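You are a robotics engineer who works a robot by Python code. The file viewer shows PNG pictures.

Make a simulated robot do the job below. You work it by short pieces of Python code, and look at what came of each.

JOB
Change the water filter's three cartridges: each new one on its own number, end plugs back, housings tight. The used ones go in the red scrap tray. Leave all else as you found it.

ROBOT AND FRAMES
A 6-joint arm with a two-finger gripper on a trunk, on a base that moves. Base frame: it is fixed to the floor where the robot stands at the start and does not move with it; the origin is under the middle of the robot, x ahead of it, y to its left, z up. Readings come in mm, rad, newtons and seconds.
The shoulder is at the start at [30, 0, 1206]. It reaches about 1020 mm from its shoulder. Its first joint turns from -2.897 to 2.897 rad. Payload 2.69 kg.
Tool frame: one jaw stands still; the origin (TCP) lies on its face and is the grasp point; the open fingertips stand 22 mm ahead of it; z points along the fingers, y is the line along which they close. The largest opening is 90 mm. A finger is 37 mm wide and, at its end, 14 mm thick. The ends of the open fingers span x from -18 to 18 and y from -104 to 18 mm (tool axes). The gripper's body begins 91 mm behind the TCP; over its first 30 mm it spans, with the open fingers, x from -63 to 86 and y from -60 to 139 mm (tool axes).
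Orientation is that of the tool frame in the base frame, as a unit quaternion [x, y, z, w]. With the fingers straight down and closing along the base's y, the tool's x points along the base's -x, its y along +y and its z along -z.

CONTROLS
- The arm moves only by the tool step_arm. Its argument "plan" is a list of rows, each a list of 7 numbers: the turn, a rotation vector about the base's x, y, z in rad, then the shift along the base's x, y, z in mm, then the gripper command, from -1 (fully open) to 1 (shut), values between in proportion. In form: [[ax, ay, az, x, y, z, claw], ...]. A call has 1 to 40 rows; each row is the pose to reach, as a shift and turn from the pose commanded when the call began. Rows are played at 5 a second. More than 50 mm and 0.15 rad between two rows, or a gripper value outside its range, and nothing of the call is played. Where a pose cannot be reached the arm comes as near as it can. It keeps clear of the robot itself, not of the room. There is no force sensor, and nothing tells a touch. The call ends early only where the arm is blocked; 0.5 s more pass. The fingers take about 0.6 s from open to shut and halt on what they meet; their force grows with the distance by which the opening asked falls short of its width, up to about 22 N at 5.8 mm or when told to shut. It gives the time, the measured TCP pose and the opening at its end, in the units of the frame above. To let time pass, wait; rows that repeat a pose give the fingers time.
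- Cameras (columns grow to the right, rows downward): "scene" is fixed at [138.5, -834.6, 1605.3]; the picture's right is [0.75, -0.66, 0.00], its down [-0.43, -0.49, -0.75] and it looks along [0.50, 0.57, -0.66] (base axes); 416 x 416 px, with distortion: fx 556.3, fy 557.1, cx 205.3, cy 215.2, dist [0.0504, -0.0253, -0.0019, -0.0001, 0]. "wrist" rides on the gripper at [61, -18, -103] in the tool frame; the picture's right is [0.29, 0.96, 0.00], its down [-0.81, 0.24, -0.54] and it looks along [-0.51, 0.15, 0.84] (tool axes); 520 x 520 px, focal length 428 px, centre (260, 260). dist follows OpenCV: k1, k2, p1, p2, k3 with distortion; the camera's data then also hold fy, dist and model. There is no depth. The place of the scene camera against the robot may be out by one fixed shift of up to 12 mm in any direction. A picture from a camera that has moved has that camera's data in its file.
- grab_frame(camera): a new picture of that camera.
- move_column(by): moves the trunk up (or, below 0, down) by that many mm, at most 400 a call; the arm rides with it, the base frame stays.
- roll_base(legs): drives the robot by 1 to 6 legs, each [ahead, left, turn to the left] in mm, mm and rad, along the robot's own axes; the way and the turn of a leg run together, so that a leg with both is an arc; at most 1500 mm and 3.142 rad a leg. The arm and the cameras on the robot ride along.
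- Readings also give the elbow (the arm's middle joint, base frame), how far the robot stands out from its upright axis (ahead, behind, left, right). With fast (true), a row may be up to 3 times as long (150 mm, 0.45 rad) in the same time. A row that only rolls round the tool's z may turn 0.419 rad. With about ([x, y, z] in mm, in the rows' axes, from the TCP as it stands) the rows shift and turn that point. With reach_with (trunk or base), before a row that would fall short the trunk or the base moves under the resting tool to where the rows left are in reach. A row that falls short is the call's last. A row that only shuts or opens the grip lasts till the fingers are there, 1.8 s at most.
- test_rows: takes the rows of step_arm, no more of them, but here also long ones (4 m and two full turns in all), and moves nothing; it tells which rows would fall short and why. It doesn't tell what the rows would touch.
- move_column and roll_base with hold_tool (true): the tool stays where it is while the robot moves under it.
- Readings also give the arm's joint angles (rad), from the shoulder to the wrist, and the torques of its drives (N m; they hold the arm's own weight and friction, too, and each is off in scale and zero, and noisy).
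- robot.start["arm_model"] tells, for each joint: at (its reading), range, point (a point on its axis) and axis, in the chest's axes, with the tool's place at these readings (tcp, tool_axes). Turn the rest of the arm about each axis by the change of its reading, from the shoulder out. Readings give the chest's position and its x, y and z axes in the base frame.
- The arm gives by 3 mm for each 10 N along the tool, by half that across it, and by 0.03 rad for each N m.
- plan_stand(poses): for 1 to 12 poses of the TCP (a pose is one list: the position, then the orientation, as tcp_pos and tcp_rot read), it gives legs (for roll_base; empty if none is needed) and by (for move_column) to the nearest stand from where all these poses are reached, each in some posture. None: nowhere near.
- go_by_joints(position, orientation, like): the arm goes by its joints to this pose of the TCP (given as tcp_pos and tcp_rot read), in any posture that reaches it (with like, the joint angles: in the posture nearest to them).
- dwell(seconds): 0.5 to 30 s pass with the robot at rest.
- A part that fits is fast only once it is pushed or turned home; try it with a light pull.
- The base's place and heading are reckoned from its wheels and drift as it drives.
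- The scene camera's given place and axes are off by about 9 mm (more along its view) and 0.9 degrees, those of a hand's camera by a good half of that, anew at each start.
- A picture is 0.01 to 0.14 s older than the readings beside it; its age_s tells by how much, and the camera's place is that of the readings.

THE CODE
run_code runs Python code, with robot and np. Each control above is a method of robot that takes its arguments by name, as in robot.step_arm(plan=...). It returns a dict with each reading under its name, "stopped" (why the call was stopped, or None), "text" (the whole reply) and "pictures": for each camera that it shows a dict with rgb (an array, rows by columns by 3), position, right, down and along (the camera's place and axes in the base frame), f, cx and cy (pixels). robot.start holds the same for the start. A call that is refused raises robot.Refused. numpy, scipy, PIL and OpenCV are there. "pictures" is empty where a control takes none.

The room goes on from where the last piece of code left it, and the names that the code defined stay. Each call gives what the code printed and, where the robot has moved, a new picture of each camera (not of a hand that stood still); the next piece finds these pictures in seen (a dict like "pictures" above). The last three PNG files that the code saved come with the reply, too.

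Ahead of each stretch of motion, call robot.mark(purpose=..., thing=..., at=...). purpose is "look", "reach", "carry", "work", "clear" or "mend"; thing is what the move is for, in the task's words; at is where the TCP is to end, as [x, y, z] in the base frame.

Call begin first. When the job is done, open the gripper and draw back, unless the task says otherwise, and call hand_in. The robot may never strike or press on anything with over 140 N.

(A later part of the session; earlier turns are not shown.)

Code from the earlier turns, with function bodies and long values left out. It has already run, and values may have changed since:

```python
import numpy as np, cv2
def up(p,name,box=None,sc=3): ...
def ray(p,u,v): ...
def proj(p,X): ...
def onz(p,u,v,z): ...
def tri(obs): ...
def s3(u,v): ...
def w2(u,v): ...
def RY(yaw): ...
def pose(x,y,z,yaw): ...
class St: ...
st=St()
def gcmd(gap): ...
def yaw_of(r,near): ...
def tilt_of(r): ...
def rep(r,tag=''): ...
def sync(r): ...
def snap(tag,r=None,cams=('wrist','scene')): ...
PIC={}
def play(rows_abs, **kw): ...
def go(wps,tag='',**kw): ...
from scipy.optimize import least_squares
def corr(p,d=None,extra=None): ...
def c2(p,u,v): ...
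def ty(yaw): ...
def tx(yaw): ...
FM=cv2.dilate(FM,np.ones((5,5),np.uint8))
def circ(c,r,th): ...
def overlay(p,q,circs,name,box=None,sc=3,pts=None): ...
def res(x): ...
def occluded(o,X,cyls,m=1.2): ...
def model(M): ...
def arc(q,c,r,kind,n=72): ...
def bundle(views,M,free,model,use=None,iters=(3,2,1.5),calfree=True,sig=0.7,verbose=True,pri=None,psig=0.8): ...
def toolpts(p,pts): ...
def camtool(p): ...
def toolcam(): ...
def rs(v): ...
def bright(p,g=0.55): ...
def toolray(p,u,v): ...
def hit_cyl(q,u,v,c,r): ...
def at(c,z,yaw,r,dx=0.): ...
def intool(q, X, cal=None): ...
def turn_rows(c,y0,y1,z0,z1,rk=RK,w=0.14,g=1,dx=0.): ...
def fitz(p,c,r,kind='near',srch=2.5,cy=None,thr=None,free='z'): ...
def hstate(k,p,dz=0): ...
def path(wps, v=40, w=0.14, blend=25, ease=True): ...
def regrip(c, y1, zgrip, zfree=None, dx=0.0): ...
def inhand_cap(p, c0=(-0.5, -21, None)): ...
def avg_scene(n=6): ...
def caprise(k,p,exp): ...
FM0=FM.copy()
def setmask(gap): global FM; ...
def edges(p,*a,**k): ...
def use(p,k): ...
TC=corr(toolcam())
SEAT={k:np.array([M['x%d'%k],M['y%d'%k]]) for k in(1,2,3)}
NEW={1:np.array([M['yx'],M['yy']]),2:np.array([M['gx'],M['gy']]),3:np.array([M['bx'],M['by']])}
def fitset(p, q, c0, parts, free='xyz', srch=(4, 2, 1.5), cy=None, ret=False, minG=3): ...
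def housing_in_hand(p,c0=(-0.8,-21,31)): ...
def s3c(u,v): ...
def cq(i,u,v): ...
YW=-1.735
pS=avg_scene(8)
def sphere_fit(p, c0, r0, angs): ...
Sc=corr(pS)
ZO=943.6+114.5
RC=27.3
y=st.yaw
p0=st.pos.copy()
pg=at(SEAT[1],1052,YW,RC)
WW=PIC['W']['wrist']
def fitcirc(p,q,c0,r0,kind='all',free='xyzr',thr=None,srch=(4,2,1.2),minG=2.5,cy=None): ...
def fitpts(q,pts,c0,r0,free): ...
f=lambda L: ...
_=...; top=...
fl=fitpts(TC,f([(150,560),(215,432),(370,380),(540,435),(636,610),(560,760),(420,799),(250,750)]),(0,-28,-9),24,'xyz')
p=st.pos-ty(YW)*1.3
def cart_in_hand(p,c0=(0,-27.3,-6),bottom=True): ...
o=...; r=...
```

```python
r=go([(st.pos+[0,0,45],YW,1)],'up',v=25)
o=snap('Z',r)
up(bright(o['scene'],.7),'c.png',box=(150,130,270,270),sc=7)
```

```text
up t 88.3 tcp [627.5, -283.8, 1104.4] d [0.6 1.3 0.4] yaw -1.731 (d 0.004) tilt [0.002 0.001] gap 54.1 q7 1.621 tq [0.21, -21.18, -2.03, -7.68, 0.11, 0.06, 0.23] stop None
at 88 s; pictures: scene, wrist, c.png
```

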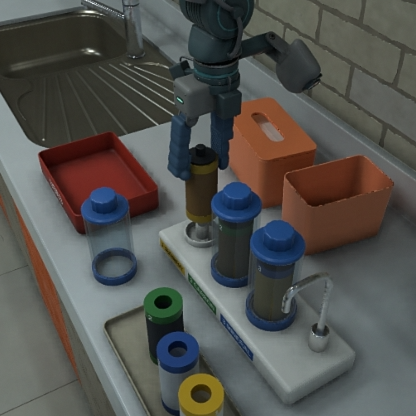

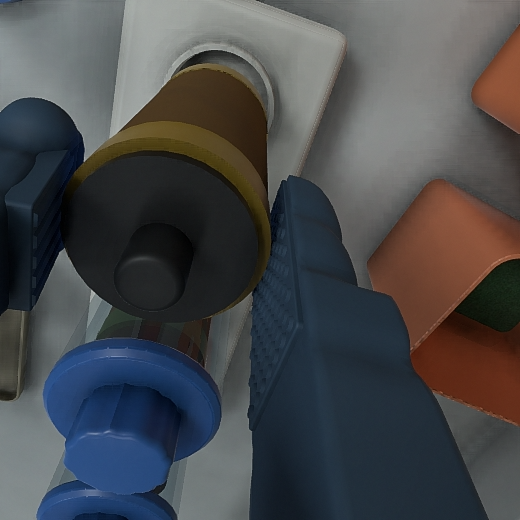

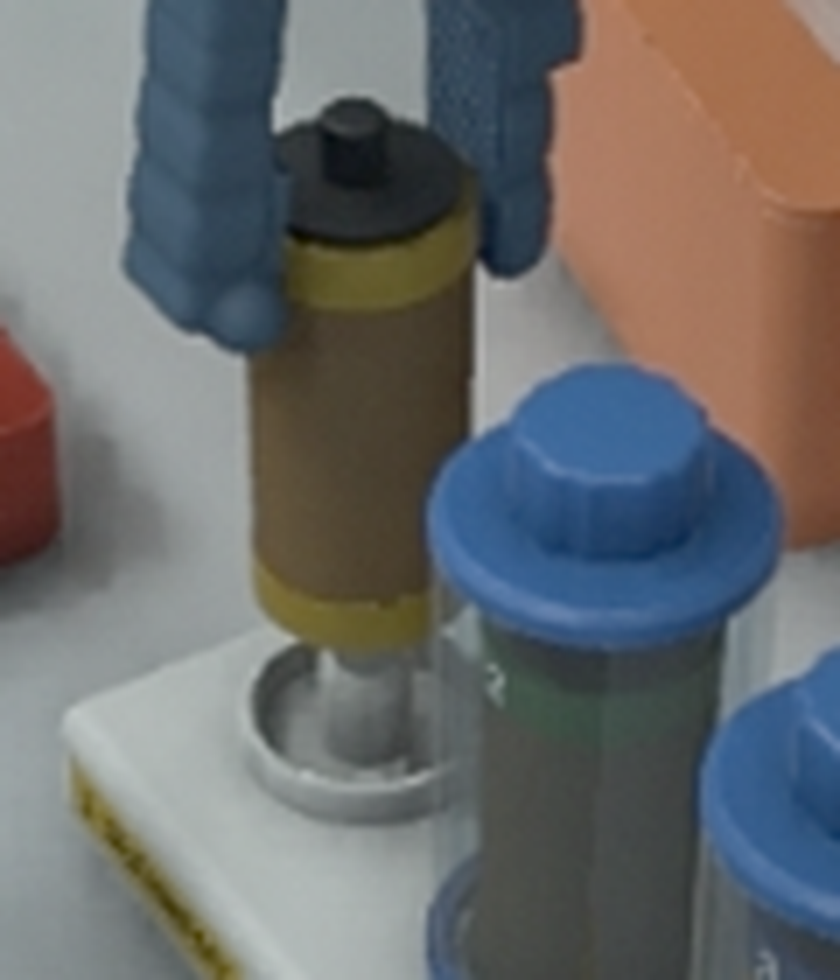

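```python
pS=avg_scene(8)
overlay(bright(pS,1.0),Sc,[((*SEAT[1],943.6),10.5),((*SEAT[1],973.6),10.5),((*SEAT[1],943.6+52),27)],'a.png',box=(180,205,225,252),sc=20)
up(pS,'b.png',box=(180,205,225,252),sc=20)
```

```text
at 88 s; pictures: a.png, b.png
```

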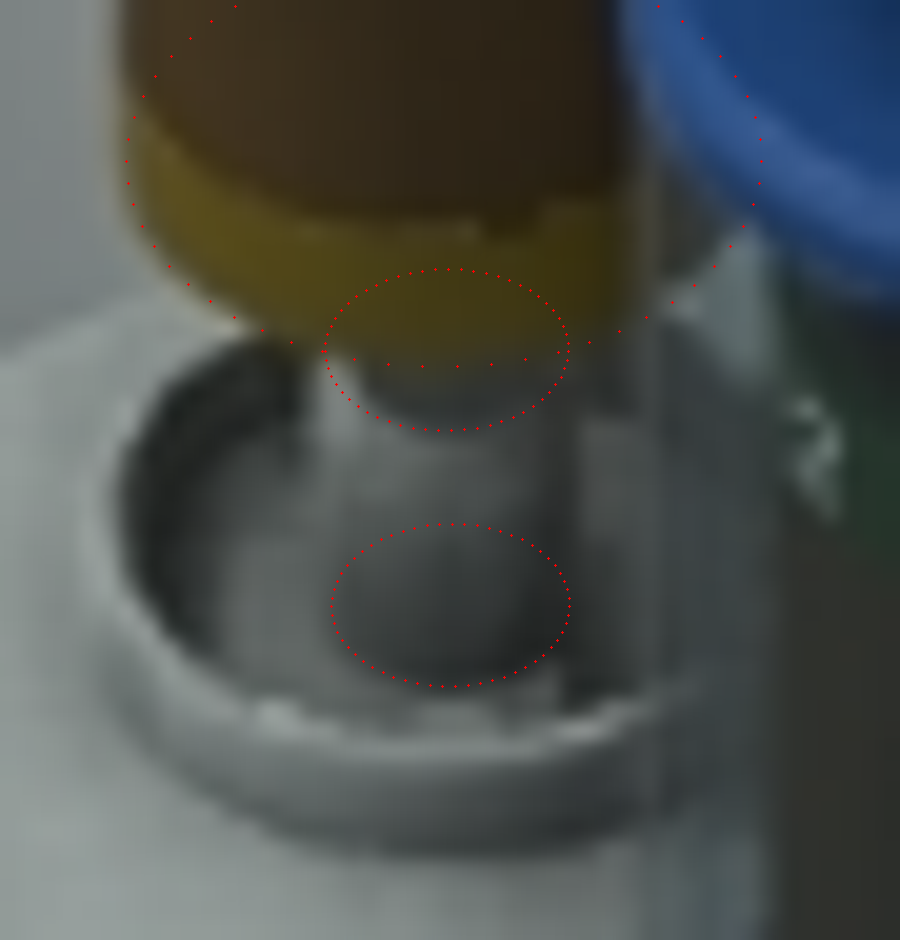

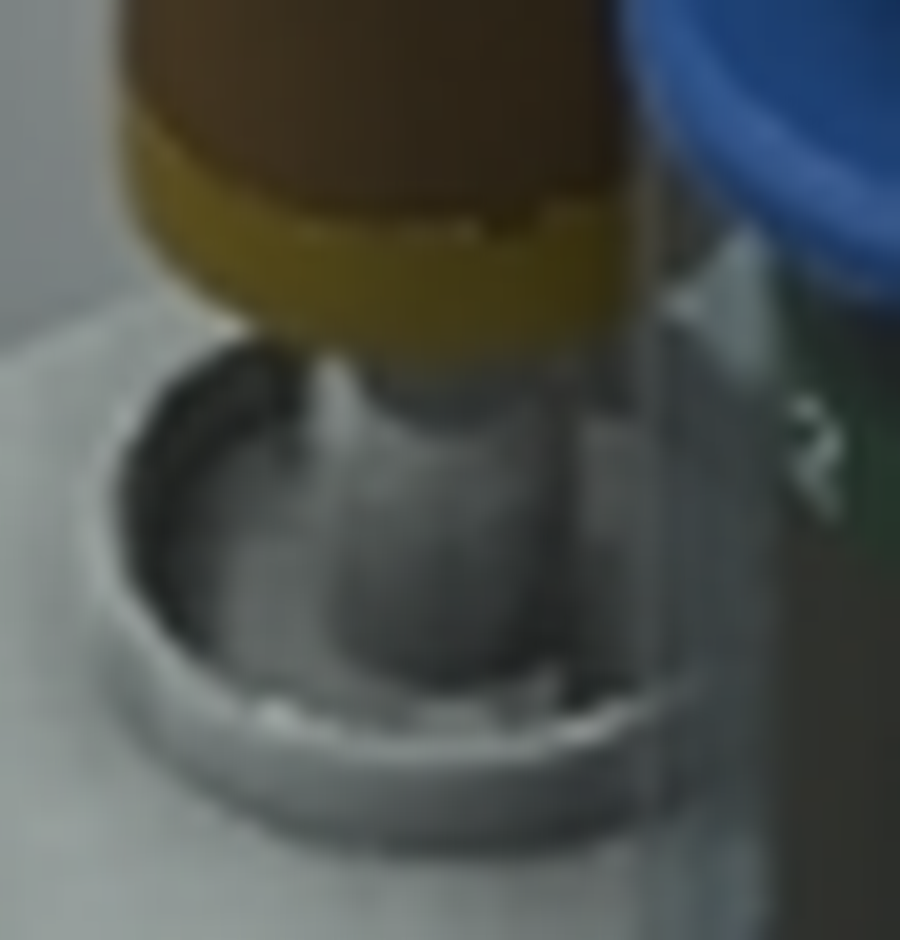

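```python
SCRAP={1:np.array([573.,71.]),2:np.array([560.,3.]),3:np.array([547.,-64.])}
pk=at(SCRAP[1],1013,YW,RC)
robot.mark(purpose='carry',thing='used cartridge 1 to the red scrap tray',at=list(pk))
r=go([(st.pos+[0,20,10],YW,1),(np.r_[pk[:2]+[0,-10],1085],YW,1),(np.r_[pk[:2],1030],YW,1),(pk,YW,1)],'scrap',v=36,blend=[10,40,8])
o=snap('a',r);print(cart_in_hand(o['wrist']))
print(fitset(o['scene'],Sc,[*SCRAP[1],905],[(0,27,'near',None)],free='z'))
up(bright(o['wrist'],.8),'b.png',sc=2); up(bright(o['scene'],.7),'c.png',box=(30,50,270,270),sc=4.5)
```

```text
scrap t 92.2 tcp [600.8, 65.9, 1013.6] d [ 0.9 -0.6  0.6] yaw -1.731 (d 0.004) tilt [0. 0.] gap 54.1 q7 2.196 tq [0.37, -23.37, -1.37, -6.7, 0.2, 0.05, 0.1] stop None
(array([ -0.275, -27.256,  -6.184,  27.   ]), 30, 0.11)
(array([573.   ,  71.   , 903.812]), 56, 0.14)
at 92 s; pictures: scene, wrist, b.png, c.png
```

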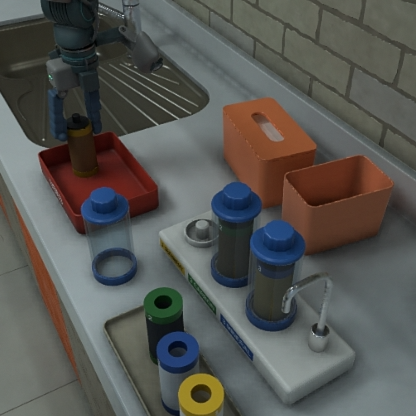

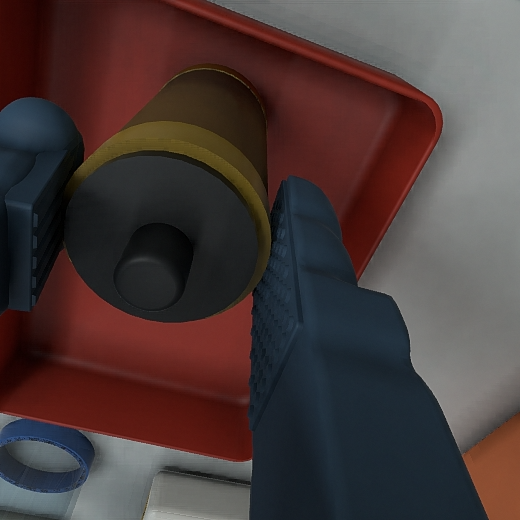

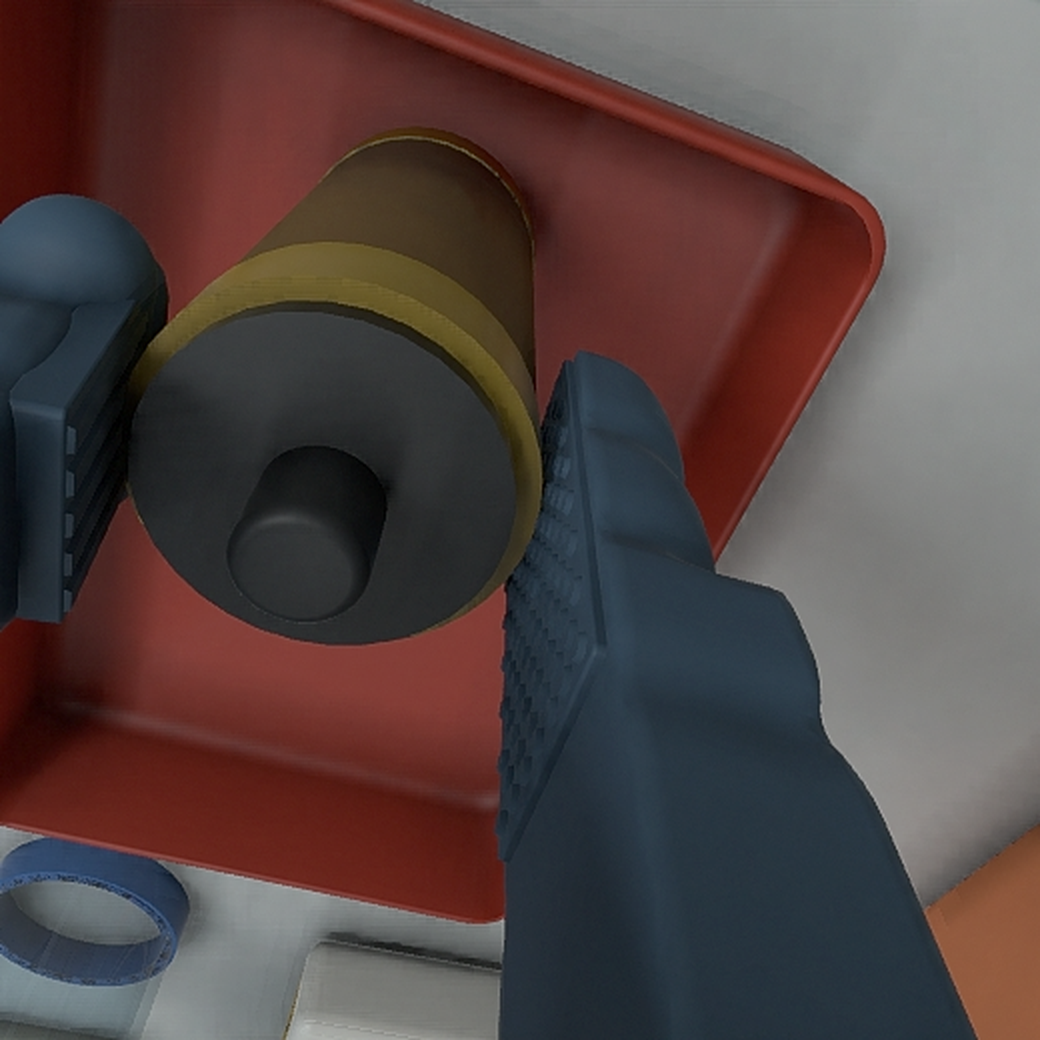

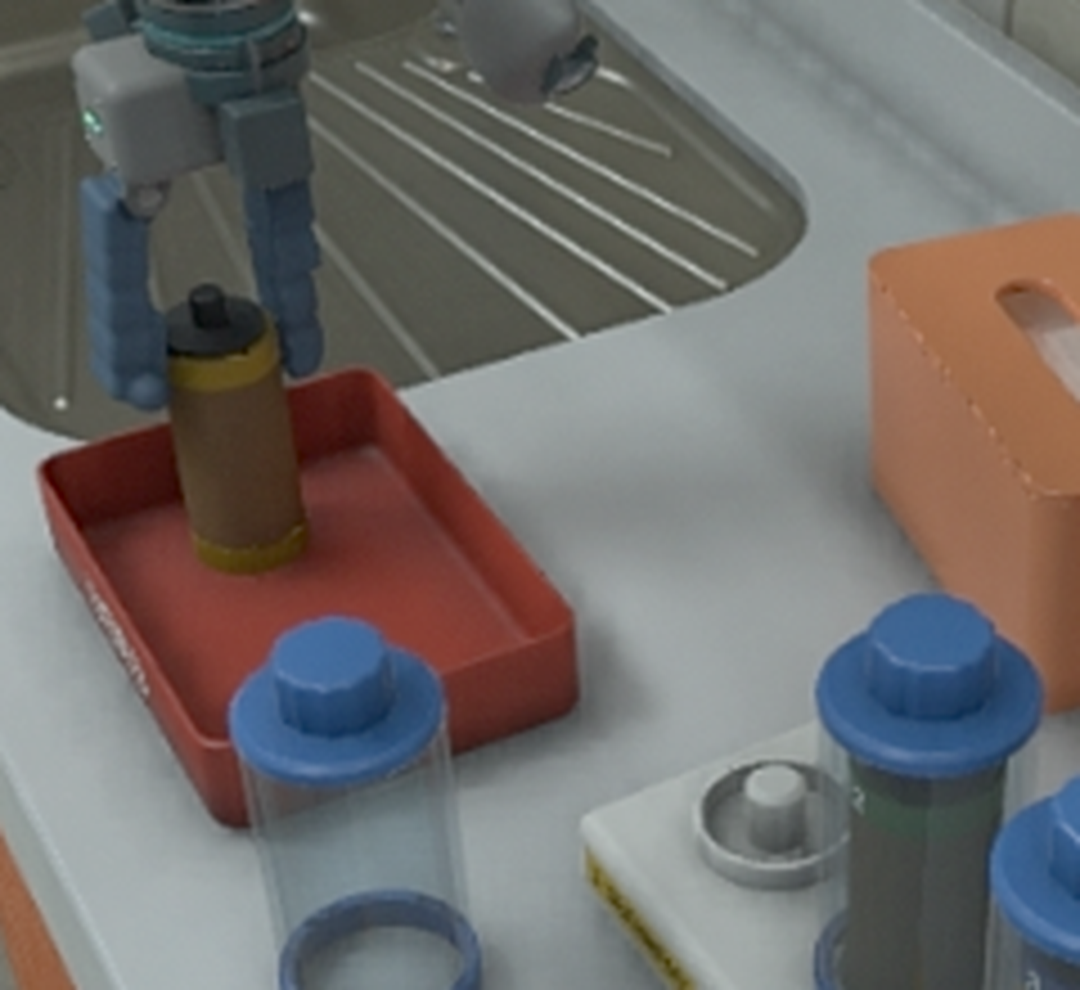

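```python
YF=YW+np.pi
y=st.yaw;p0=st.pos.copy()
robot.mark(purpose='clear',thing='used cartridge 1',at=list(p0+ty(y)*4+[0,0,70]))
play([(p0+[0,0,-1],y,gcmd(68)),(p0+ty(y)*2+[0,0,-1],y,gcmd(68))])
pg=at(NEW[1],1013,YF,RC+1.2)
robot.mark(purpose='reach',thing='new cartridge 1 (yellow)',at=list(pg))
G68=gcmd(68)
r=go([(p0+ty(y)*4+[0,0,75],y,G68),(np.array([500,-150,1135.]),y+1.2,G68),(at(NEW[1],1105,YF,32),YF,G68),(at(NEW[1],1020,YF,31),YF,G68),(pg,YF,G68)],'new1',v=40,blend=[25,80,35,4])
o=snap('b',r)
print(fitcirc(o['wrist'],TC,(0,-28.5,-6),27,free='xyz'),fitcirc(o['wrist'],TC,(0,-28.5,-6),12.3,free='xyz'))
up(bright(o['wrist'],.8),'b.png',sc=2)
```

```text
new1 t 99.9 tcp [339.7, -546.1, 1013.7] d [-0.2  0.8  0.7] yaw 1.408 (d 0.001) tilt [-0.001  0.004] gap 67.8 q7 -2.225 tq [1.47, -16.54, -1.74, -4.18, 0.28, 0.19, 0.07] stop None
(array([ -0.571, -28.699,  -5.694,  27.   ]), 102, 0.09) (array([  0.221, -28.569,  -6.973,  12.3  ]), 120, 0.06)
at 100 s; pictures: scene, wrist, b.png
```

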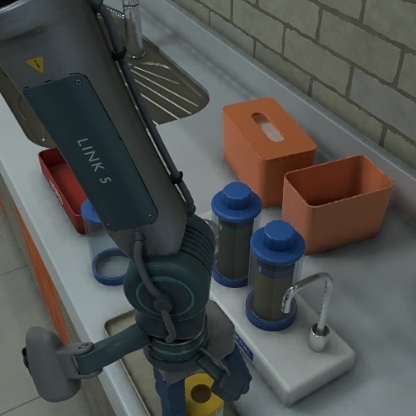

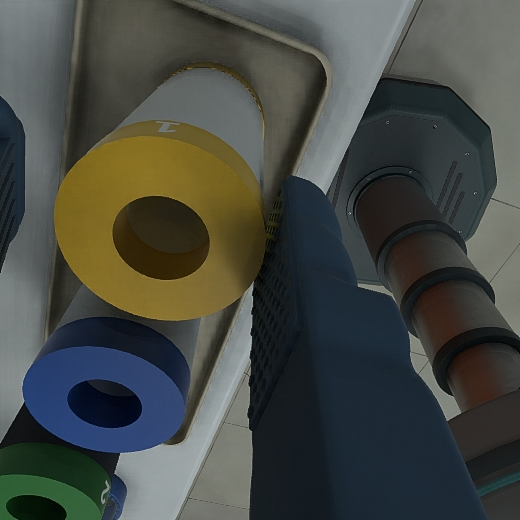

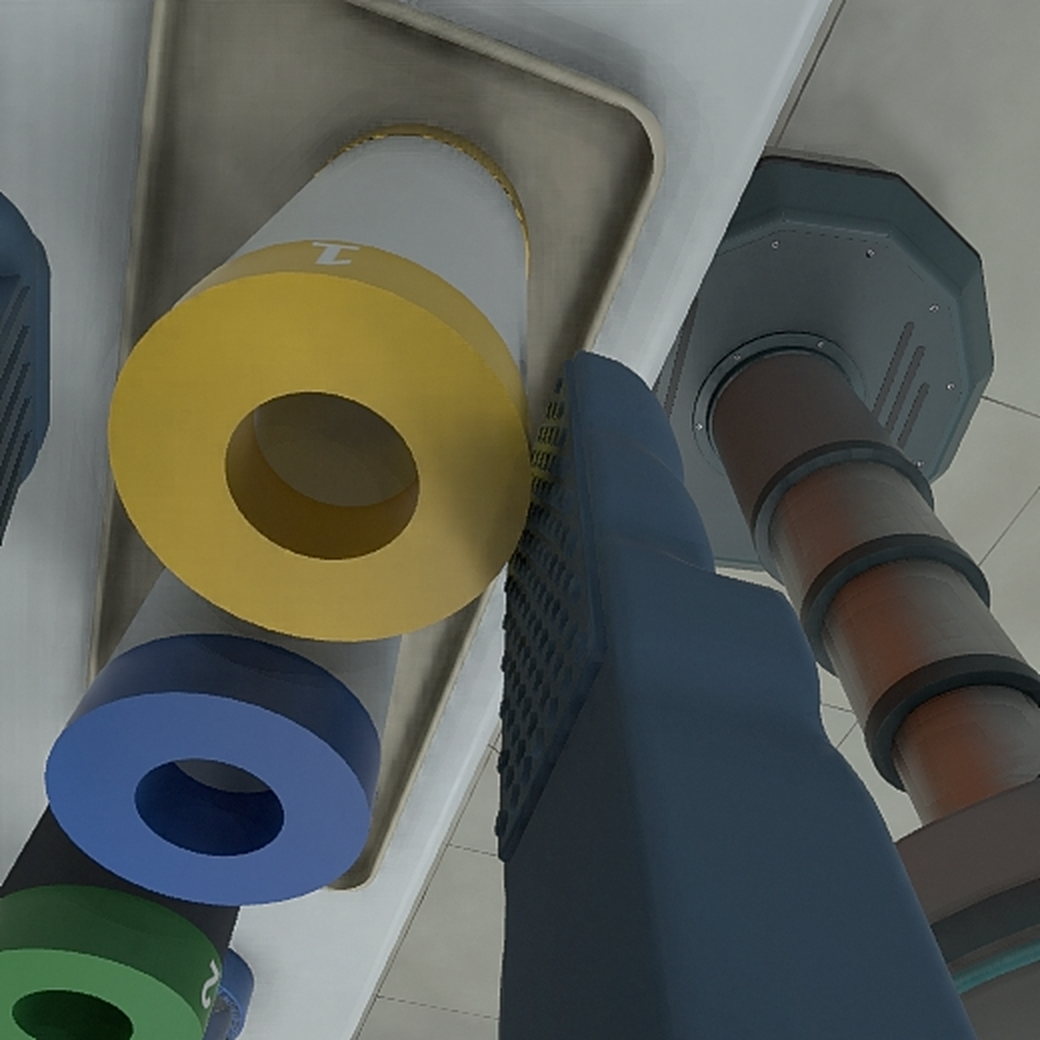

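```python
p=st.pos-ty(YF)*1.4
r=play([(p,YF,gcmd(58)),(p,YF,1),(p,YF,1)]);rep(r,'grip')
o=snap('c',r);ih=fitcirc(o['wrist'],TC,(0,-27.3,-6),12.3,free='xyz');print(ih)
assert 52<r['finger_gap']<56
def tcp_for(c,z,yaw,ih): return np.r_[c[:2],z]-ty(yaw)*ih[1]-tx(yaw)*ih[0]
IH=np.array([ih[0][0]-0.5,-27.3])
pk=tcp_for(SEAT[1],1090,YF,IH)
robot.mark(purpose='carry',thing='new cartridge 1 to seat 1',at=list(tcp_for(SEAT[1],1052,YF,IH)))
r=go([(np.r_[p[:2],1150],YF,1),(tcp_for([480,-420],1150,YF,IH),YF,1),(tcp_for([525,-300],1140,YF,IH),YF,1),(tcp_for(SEAT[1],1122,YF,IH),YF,1),(pk,YF,1)],'hover',v=36,blend=[18,40,35,18])
o=snap('d',r)
up(bright(o['wrist'],.8),'b.png',box=(60,0,360,340),sc=3); up(bright(o['scene'],.8),'c.png',box=(150,130,270,270),sc=7)
```

```text
grip t 101.4 tcp [341.2, -545.6, 1013.0] d [-0.1  1.5  0. ] yaw 1.408 (d 0.001) tilt [0.    0.003] gap 52.8 q7 -2.222 tq [0.83, -16.8, -1.3, -3.91, 0.11, 0.16, 0.2] stop None
(array([ -0.333, -26.674,  -7.737,  12.3  ]), 120, 0.05)
hover t 105.9 tcp [573.1, -276.4, 1091.2] d [-0.1  0.7  1.2] yaw 1.408 (d 0.001) tilt [-0.003  0.003] gap 52.8 q7 -1.517 tq [0.73, -18.81, -1.34, -5.99, 0.11, -0.1, 0.02] stop None
at 106 s; pictures: scene, wrist, b.png, c.png
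```

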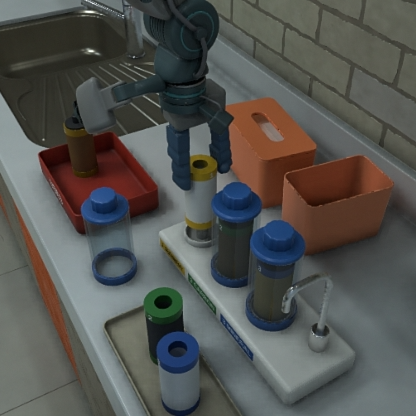

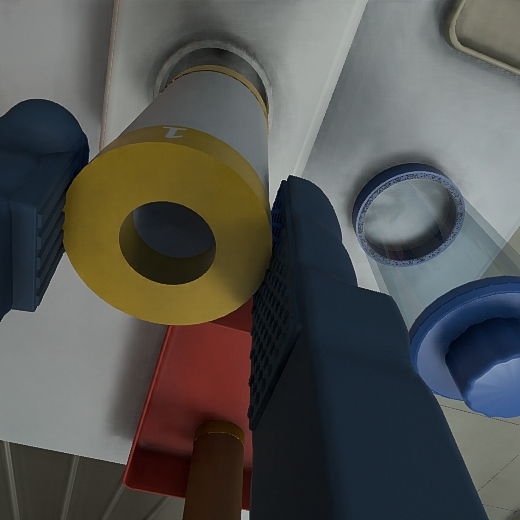

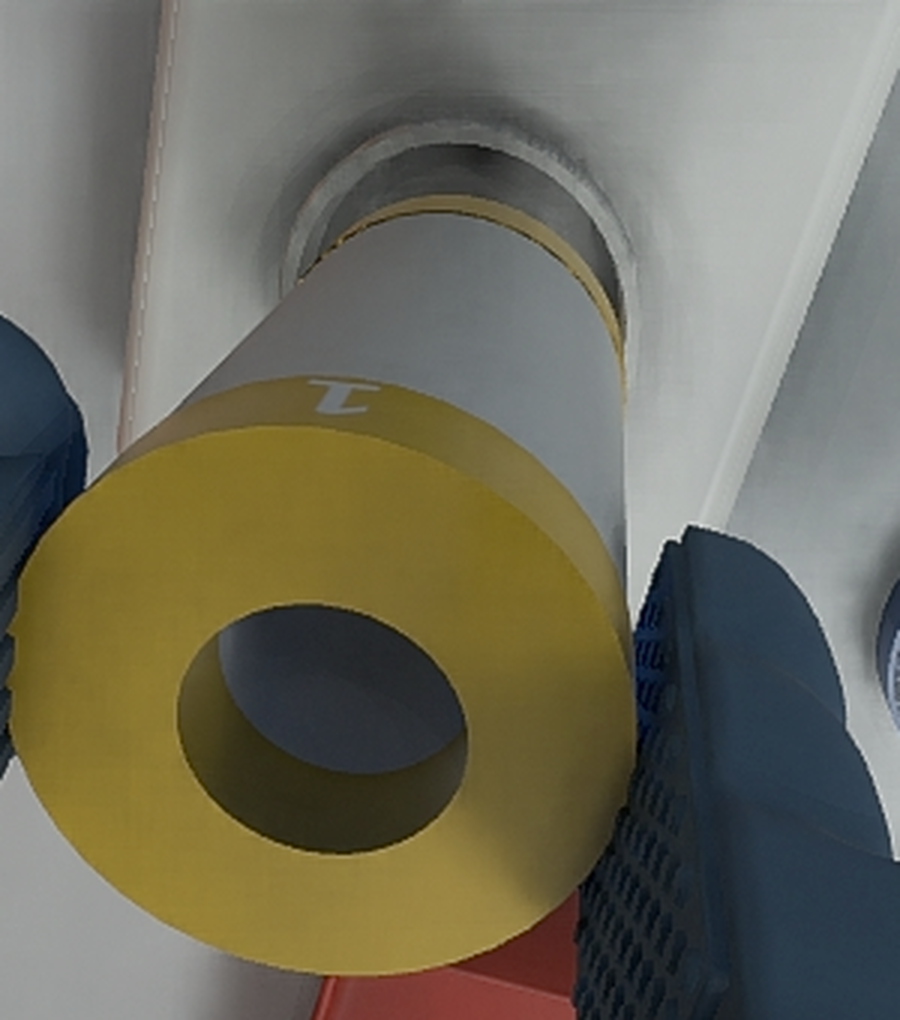

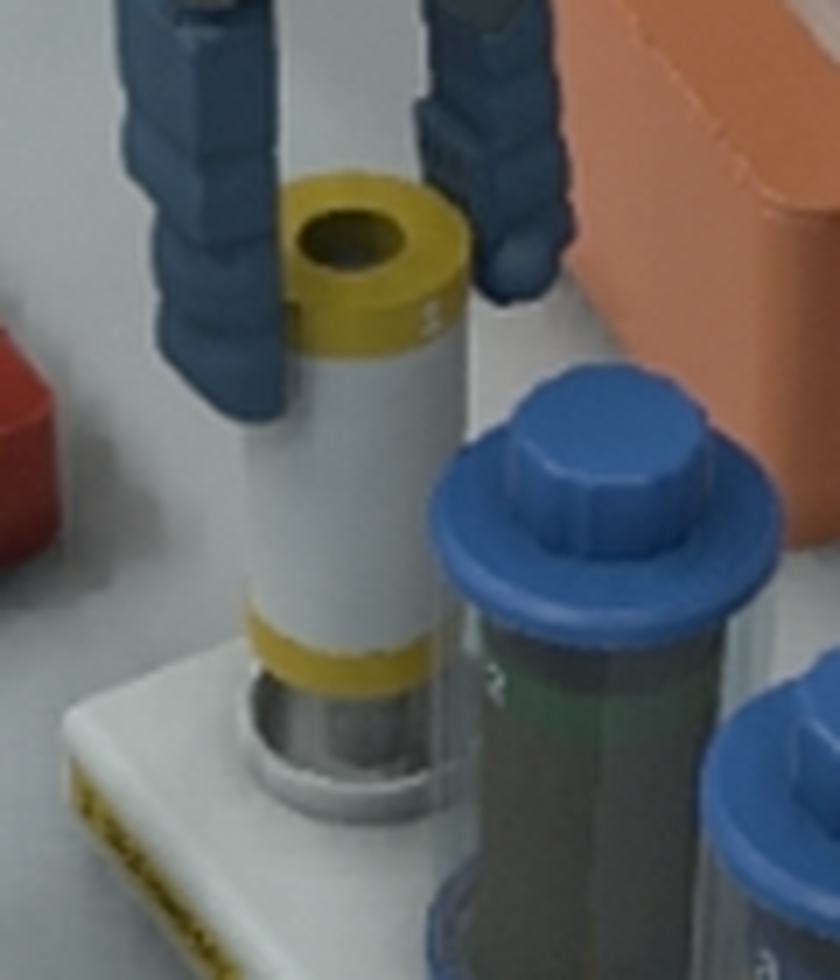

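```python
def cart_vs_collar(p,ps,k,ztop=-6.7):
    top=fitcirc(p,TC,(0,-27,ztop),27,free='xyz',thr=(-1.3,1.3))
    zb=top[0][2]+114.5
    bot=fitcirc(p,TC,(top[0][0],top[0][1],zb),27,'near',free='xy',srch=(3,1.5,1))
    zc=st.pos[2]-953.5
    col=fitcirc(p,TC,(0,-27.3,zc),29.2,free='xy',thr=(-1.15,1.15),srch=(3,1.5,1))
    zw=st.pos[2]-zb
    sb=fitcirc(ps,Sc,(*SEAT[k],zw),27,'near',free='xy',thr=(-1.3,0.4),srch=(2,1))
    print('top',top,'\nfoot',bot,'\ncollar',col,'\nscene foot - seat',sb[0][:2]-SEAT[k],sb[1:])
    overlay(bright(p,.8),TC,[(bot[0][:3],27),(col[0][:3],29.2)],'a.png',box=(130,20,300,160),sc=6)
    return top[0],bot[0],col[0]
t_,b_,c_=cart_vs_collar(PIC['d']['wrist'],PIC['d']['scene'],1)
# reference: the used cartridge on the way out
print(fitcirc(PIC['Z']['wrist'],TC,(0,-27.3,108),27,'near',free='xy',srch=(3,1.5,1)),fitcirc(PIC['Z']['wrist'],TC,(0,-27.3,1104-953.5),29.2,free='xy',thr=(-1.15,1.15),srch=(3,1.5,1)))
```

```text
top (array([ -0.982, -26.763,  -6.903,  27.   ]), 34, 0.08) 
foot (array([ -0.582, -26.543, 107.597,  27.   ]), 37, 0.06) 
collar (array([  0.531, -28.963, 136.5  ,  29.2  ]), 41, 0.1) 
scene foot - seat [-2.495  0.298] (33, 0.07)
(array([ -0.208, -27.282, 108.   ,  27.   ]), 35, 0.08) (array([ -1.679, -27.445, 150.5  ,  29.2  ]), 39, 0.09)
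at 106 s; pictures: a.png
```

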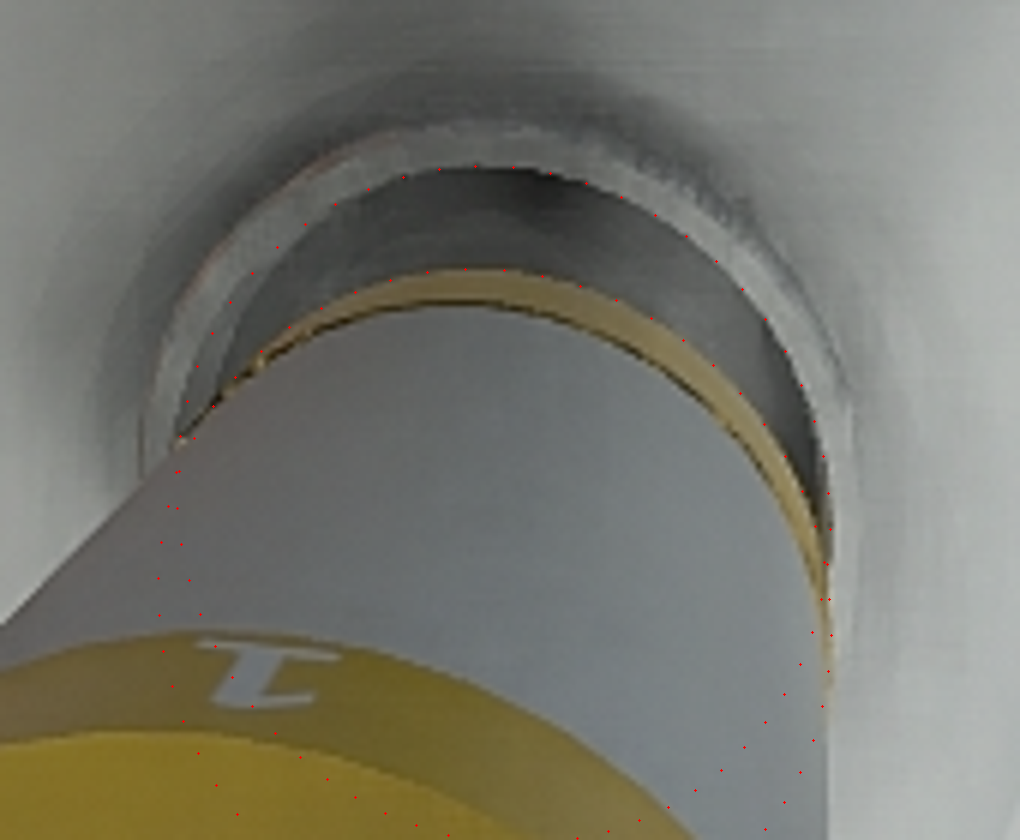

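```python
p=st.pos+[2.3,-1.0,0]
r=go([(np.r_[p[:2],1085],YF,1),(np.r_[p[:2],1050.5],YF,1)],'seat',v=9,blend=1)
o=snap('e',r)
print(fitcirc(o['wrist'],TC,(0,-27,-6.9),27,free='xyz',thr=(-1.3,1.3)))
print(fitcirc(o['scene'],Sc,(*SEAT[1],1058),12.3,free='xyz' if 0 else 'z',srch=(2,1)),fitcirc(o['scene'],Sc,(*SEAT[1],1058.2),12.3,free='xy',srch=(2,1)))
up(bright(o['wrist'],.8),'b.png',box=(60,0,360,340),sc=3); up(bright(o['scene'],.8),'c.png',box=(150,130,270,270),sc=7)
```

```text
seat t 107.5 tcp [575.3, -277.3, 1052.3] d [-0.2  0.8  1.8] yaw 1.409 (d 0.003) tilt [-0.005  0.003] gap 52.8 q7 -1.518 tq [0.53, -19.27, -1.22, -6.53, 0.21, -0.39, 0.14] stop None
(array([ -0.947, -26.731,  -6.98 ,  27.   ]), 33, 0.1)
(array([ 600.235, -280.691, 1060.304,   12.3  ]), 106, 0.25) (array([ 602.917, -279.35 , 1058.2  ,   12.3  ]), 120, 0.13)
at 108 s; pictures: scene, wrist, b.png, c.png
```

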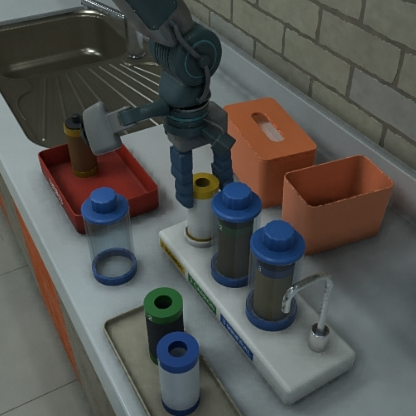

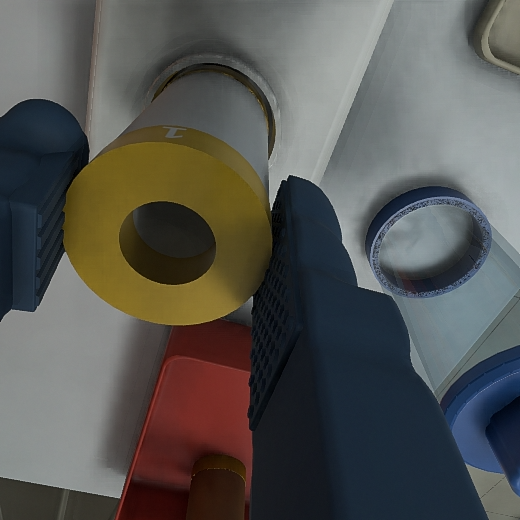

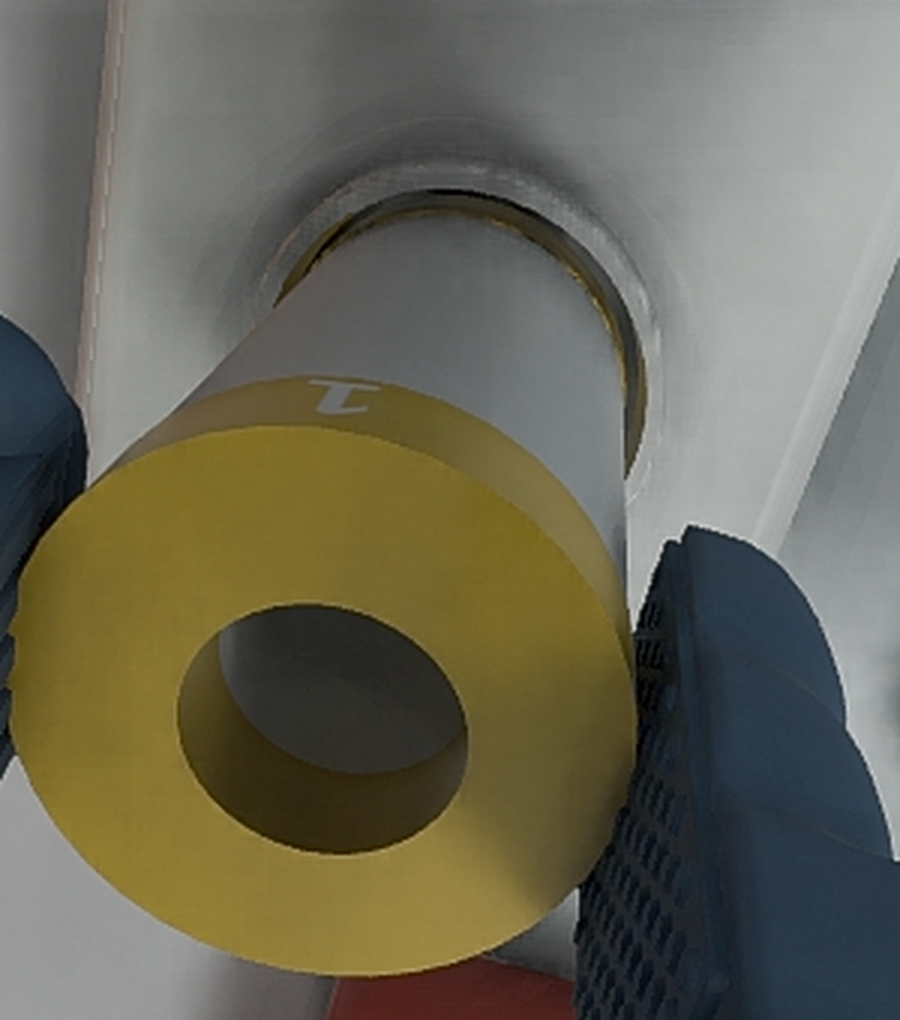

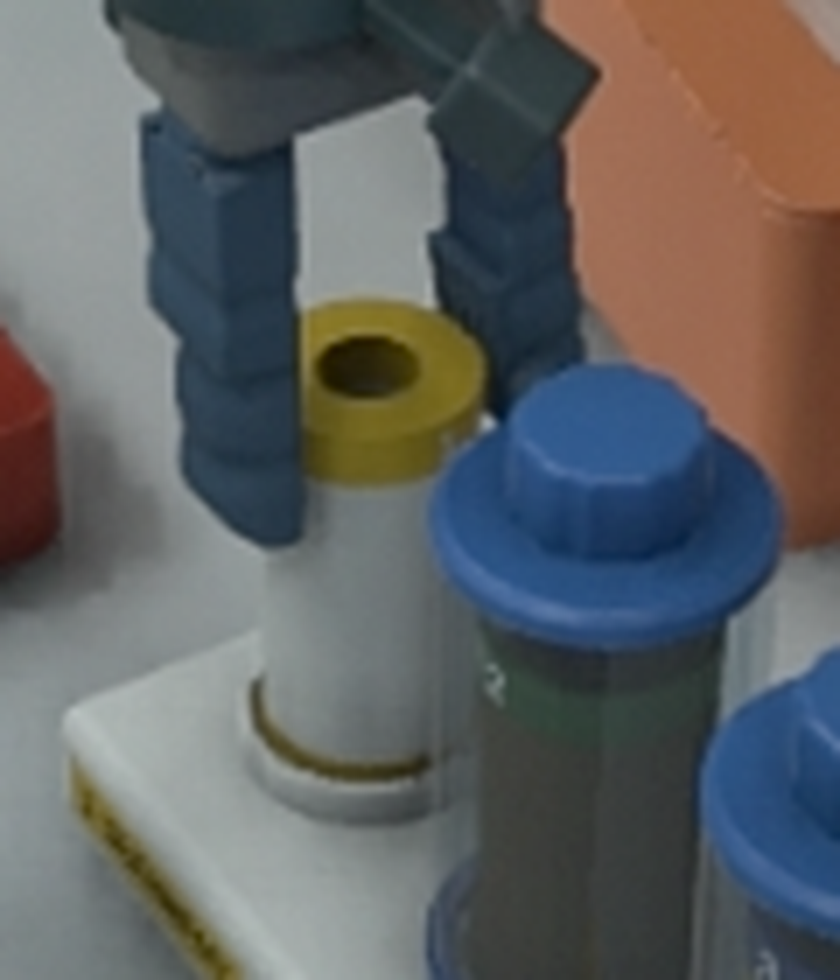

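```python
p=st.pos+[-0.7,0,-3.0]
r=play([(p,YF,1)]);rep(r,'press')
o=snap('f',r)
print(fitcirc(o['wrist'],TC,(0,-27,-6.9),27,free='xyz',thr=(-1.3,1.3)))
print(fitcirc(o['scene'],Sc,(*SEAT[1],1058),12.3,free='z',srch=(2,1)),fitcirc(o['scene'],Sc,(*SEAT[1],1058.2),12.3,free='xy',srch=(2,1)))
ims=[PIC[t]['scene']['rgb'][165:255,175:225] for t in ('V','e','f')]
up(bright(dict(rgb=np.hstack(ims)),.8),'a.png',sc=9)
```

```text
press t 108.0 tcp [576.7, -276.9, 1051.5] d [1.9 1.2 4. ] yaw 1.408 (d 0.001) tilt [0.    0.003] gap 52.8 q7 -1.518 tq [1.01, -16.16, -1.17, -5.65, 0.21, -0.13, 0.11] stop None
(array([ -1.006, -26.744,  -6.793,  27.   ]), 34, 0.1)
(array([ 600.235, -280.691, 1059.203,   12.3  ]), 120, 0.17) (array([ 601.612, -280.13 , 1058.2  ,   12.3  ]), 120, 0.2)
at 108 s; pictures: scene, wrist, a.png
```

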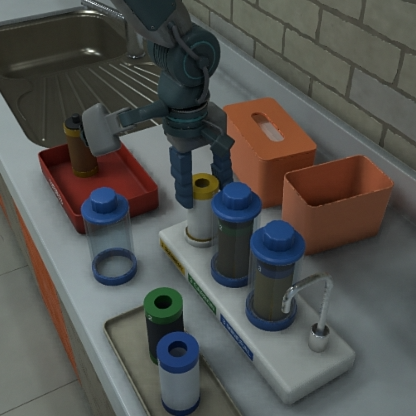

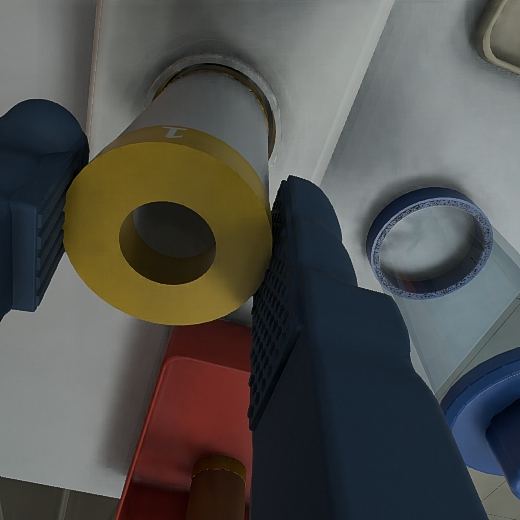

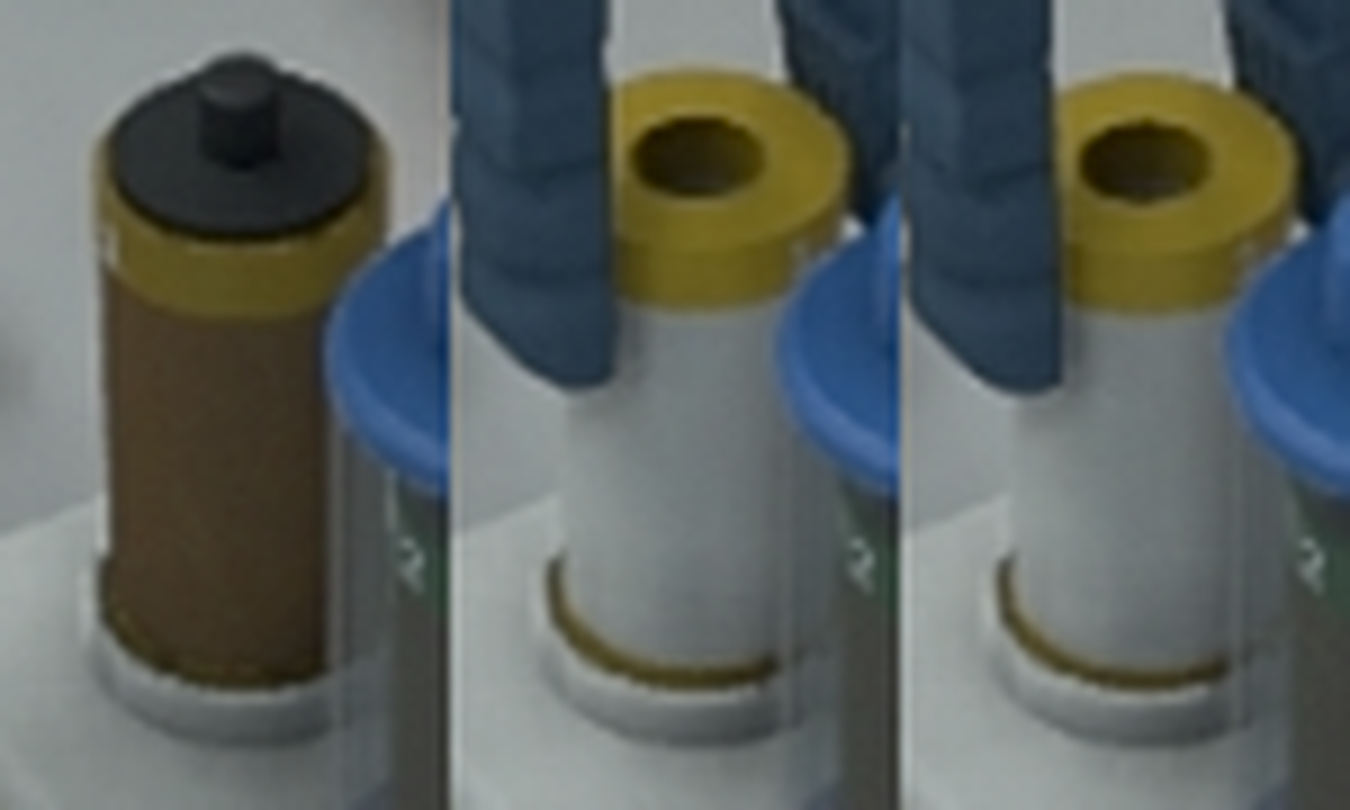

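```python
y=st.yaw;p0=st.pos.copy()
robot.mark(purpose='clear',thing='new cartridge 1',at=list(p0+ty(y)*4+[0,0,55]))
play([(p0+[0.7,0,3],y,G68),(p0+ty(y)*2+[0,0,3.5],y,G68)])
PL=np.array([573.6,70.3]);RP=8.0;G30=gcmd(30)
robot.mark(purpose='reach',thing='end plug of stage 1',at=list(at(PL,1044,YF,RP)))
r=go([(p0+ty(y)*4+[0,0,62],y,G68),(np.array([570,-200,1108.]),YF,G68),(at(PL,1095,YF,13),YF,G30),(at(PL,1048,YF,12),YF,G30)],'plug',v=40,blend=[22,30,28])
o=snap('g',r)
def plug_in_tool(p,c0):
    a=fitcirc(p,TC,c0,24,free='xyz',srch=(5,3,1.5,1))
    return a
zf=st.pos[2]-1022.5
a=plug_in_tool(o['wrist'],(0,-12,zf));print(a)
overlay(bright(o['wrist'],.7),TC,[(a[0][:3],24),(a[0][:3]-[0,0,15.3],7.7)],'b.png',box=(80,60,380,360),sc=3.4)
```

```text
plug t 112.5 tcp [562.4, 71.5, 1046.9] d [ 0.6 -0.8 -1.1] yaw 1.408 (d 0.001) tilt [0.002 0.001] gap 29.6 q7 -0.908 tq [0.77, -20.88, -1.72, -6.72, 0.29, 0.03, 0.15] stop None
(array([  1.319, -11.116,  20.494,  24.   ]), 61, 0.21)
at 113 s; pictures: scene, wrist, b.png
```

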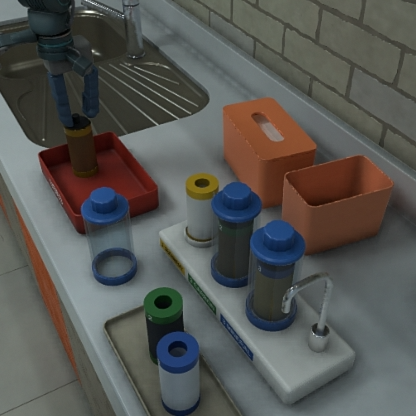

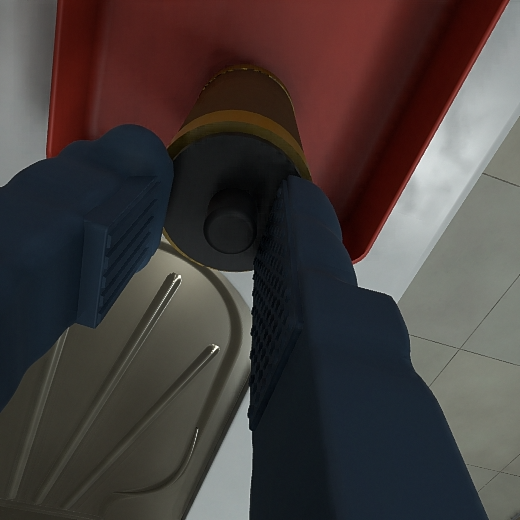

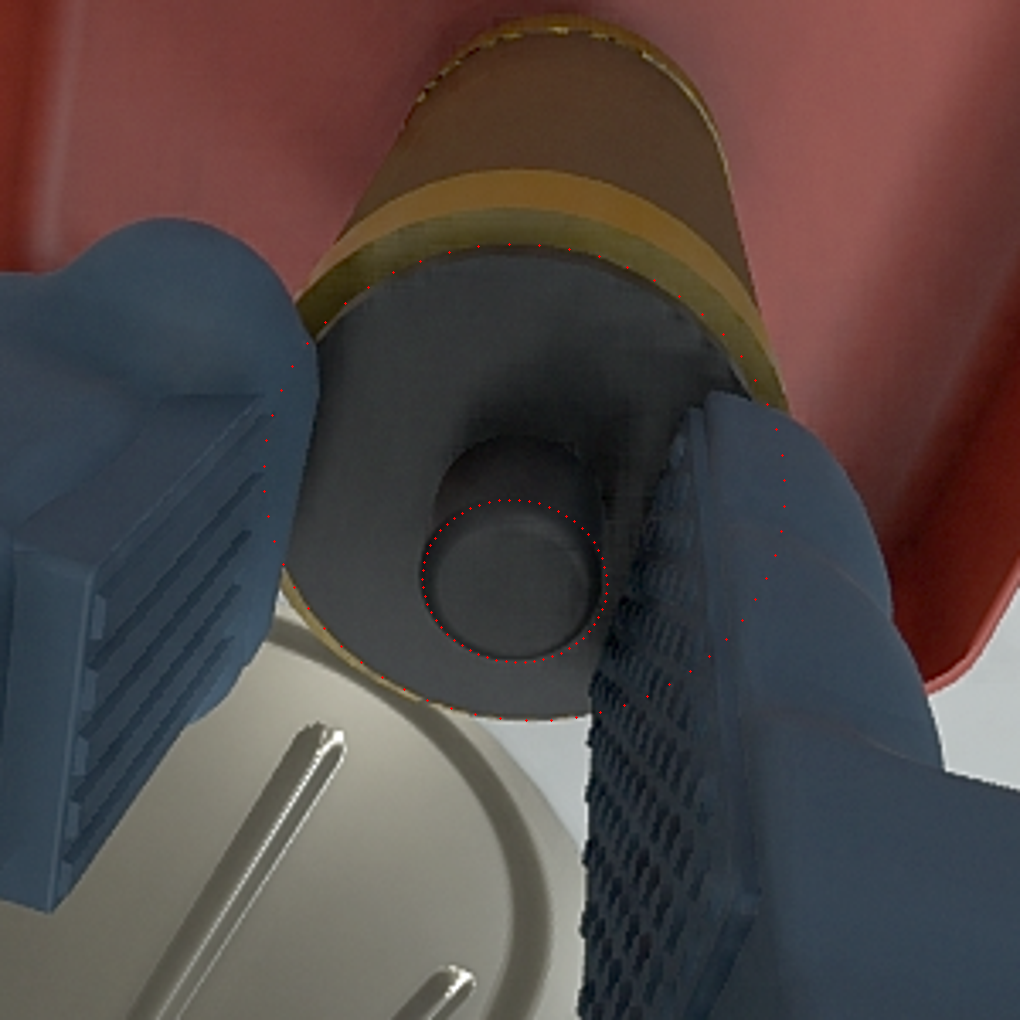

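```python
def setmask(gap):
    global FM
    FM=FM0.copy()
    if gap is None: return
    if gap<62:
        sh=(40.4-gap)*3.3 if gap<40.4 else -(gap-40.4)*3.9
        P=np.array([(-200,175),(0,145),(55,120),(90,108),(125,125),(140,155),(128,240),(74,324),(45,327),(0,375),(-200,520)],float)+[sh,(40.4-gap)*1.1]
        cv2.fillPoly(FM,[P.astype(np.int32)],1)
def plug_in_tool(p,c0,cart=True,free='xyz'):
    parts=[(4,24,'near',None),(0,24,'far',None)]
    return fitset(p,TC,c0,parts,free=free,srch=(4,2,1.2),minG=2)
p=PIC['g']['wrist']
a=plug_in_tool(p,(0,-11,23));print(a)
print(fitcirc(p,TC,(0,-11,27),27,free='xy',thr=(-1.0,1.0),srch=(2,1.2)))
print('check on W',plug_in_tool(PIC['W']['wrist'],(0,-28.6,-10)))
d,al,e,pts=sphere_fit(p,np.array((132,166.)),42,np.radians(np.arange(-125,-45,5)))
print(al,e,[(rb,(TC['position']+d*rb/np.sin(al)).round(1)) for rb in(9,9.25,9.5)])
overlay(bright(p,.7),TC,[(a[0],24),(a[0]+[0,0,4],27),(a[0],7.7),(a[0]-[0,0,15.3],7.7)],'b.png',box=(80,60,380,360),sc=3.4,pts=pts)
```

```text
(array([ -0.614, -11.189,  23.375]), 62, 0.19)
(array([ -0.551, -11.554,  27.   ,  27.   ]), 37, 0.09)
check on W (array([  0.072, -28.737,  -9.776]), 101, 0.14)
0.07456493607268833 0.385441023237163 [(9, array([ 13.3, -41.4,   7.3])), (9.25, array([ 12. , -42. ,  10.3])), (9.5, array([ 10.8, -42.6,  13.4]))]
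at 113 s; pictures: b.png
```

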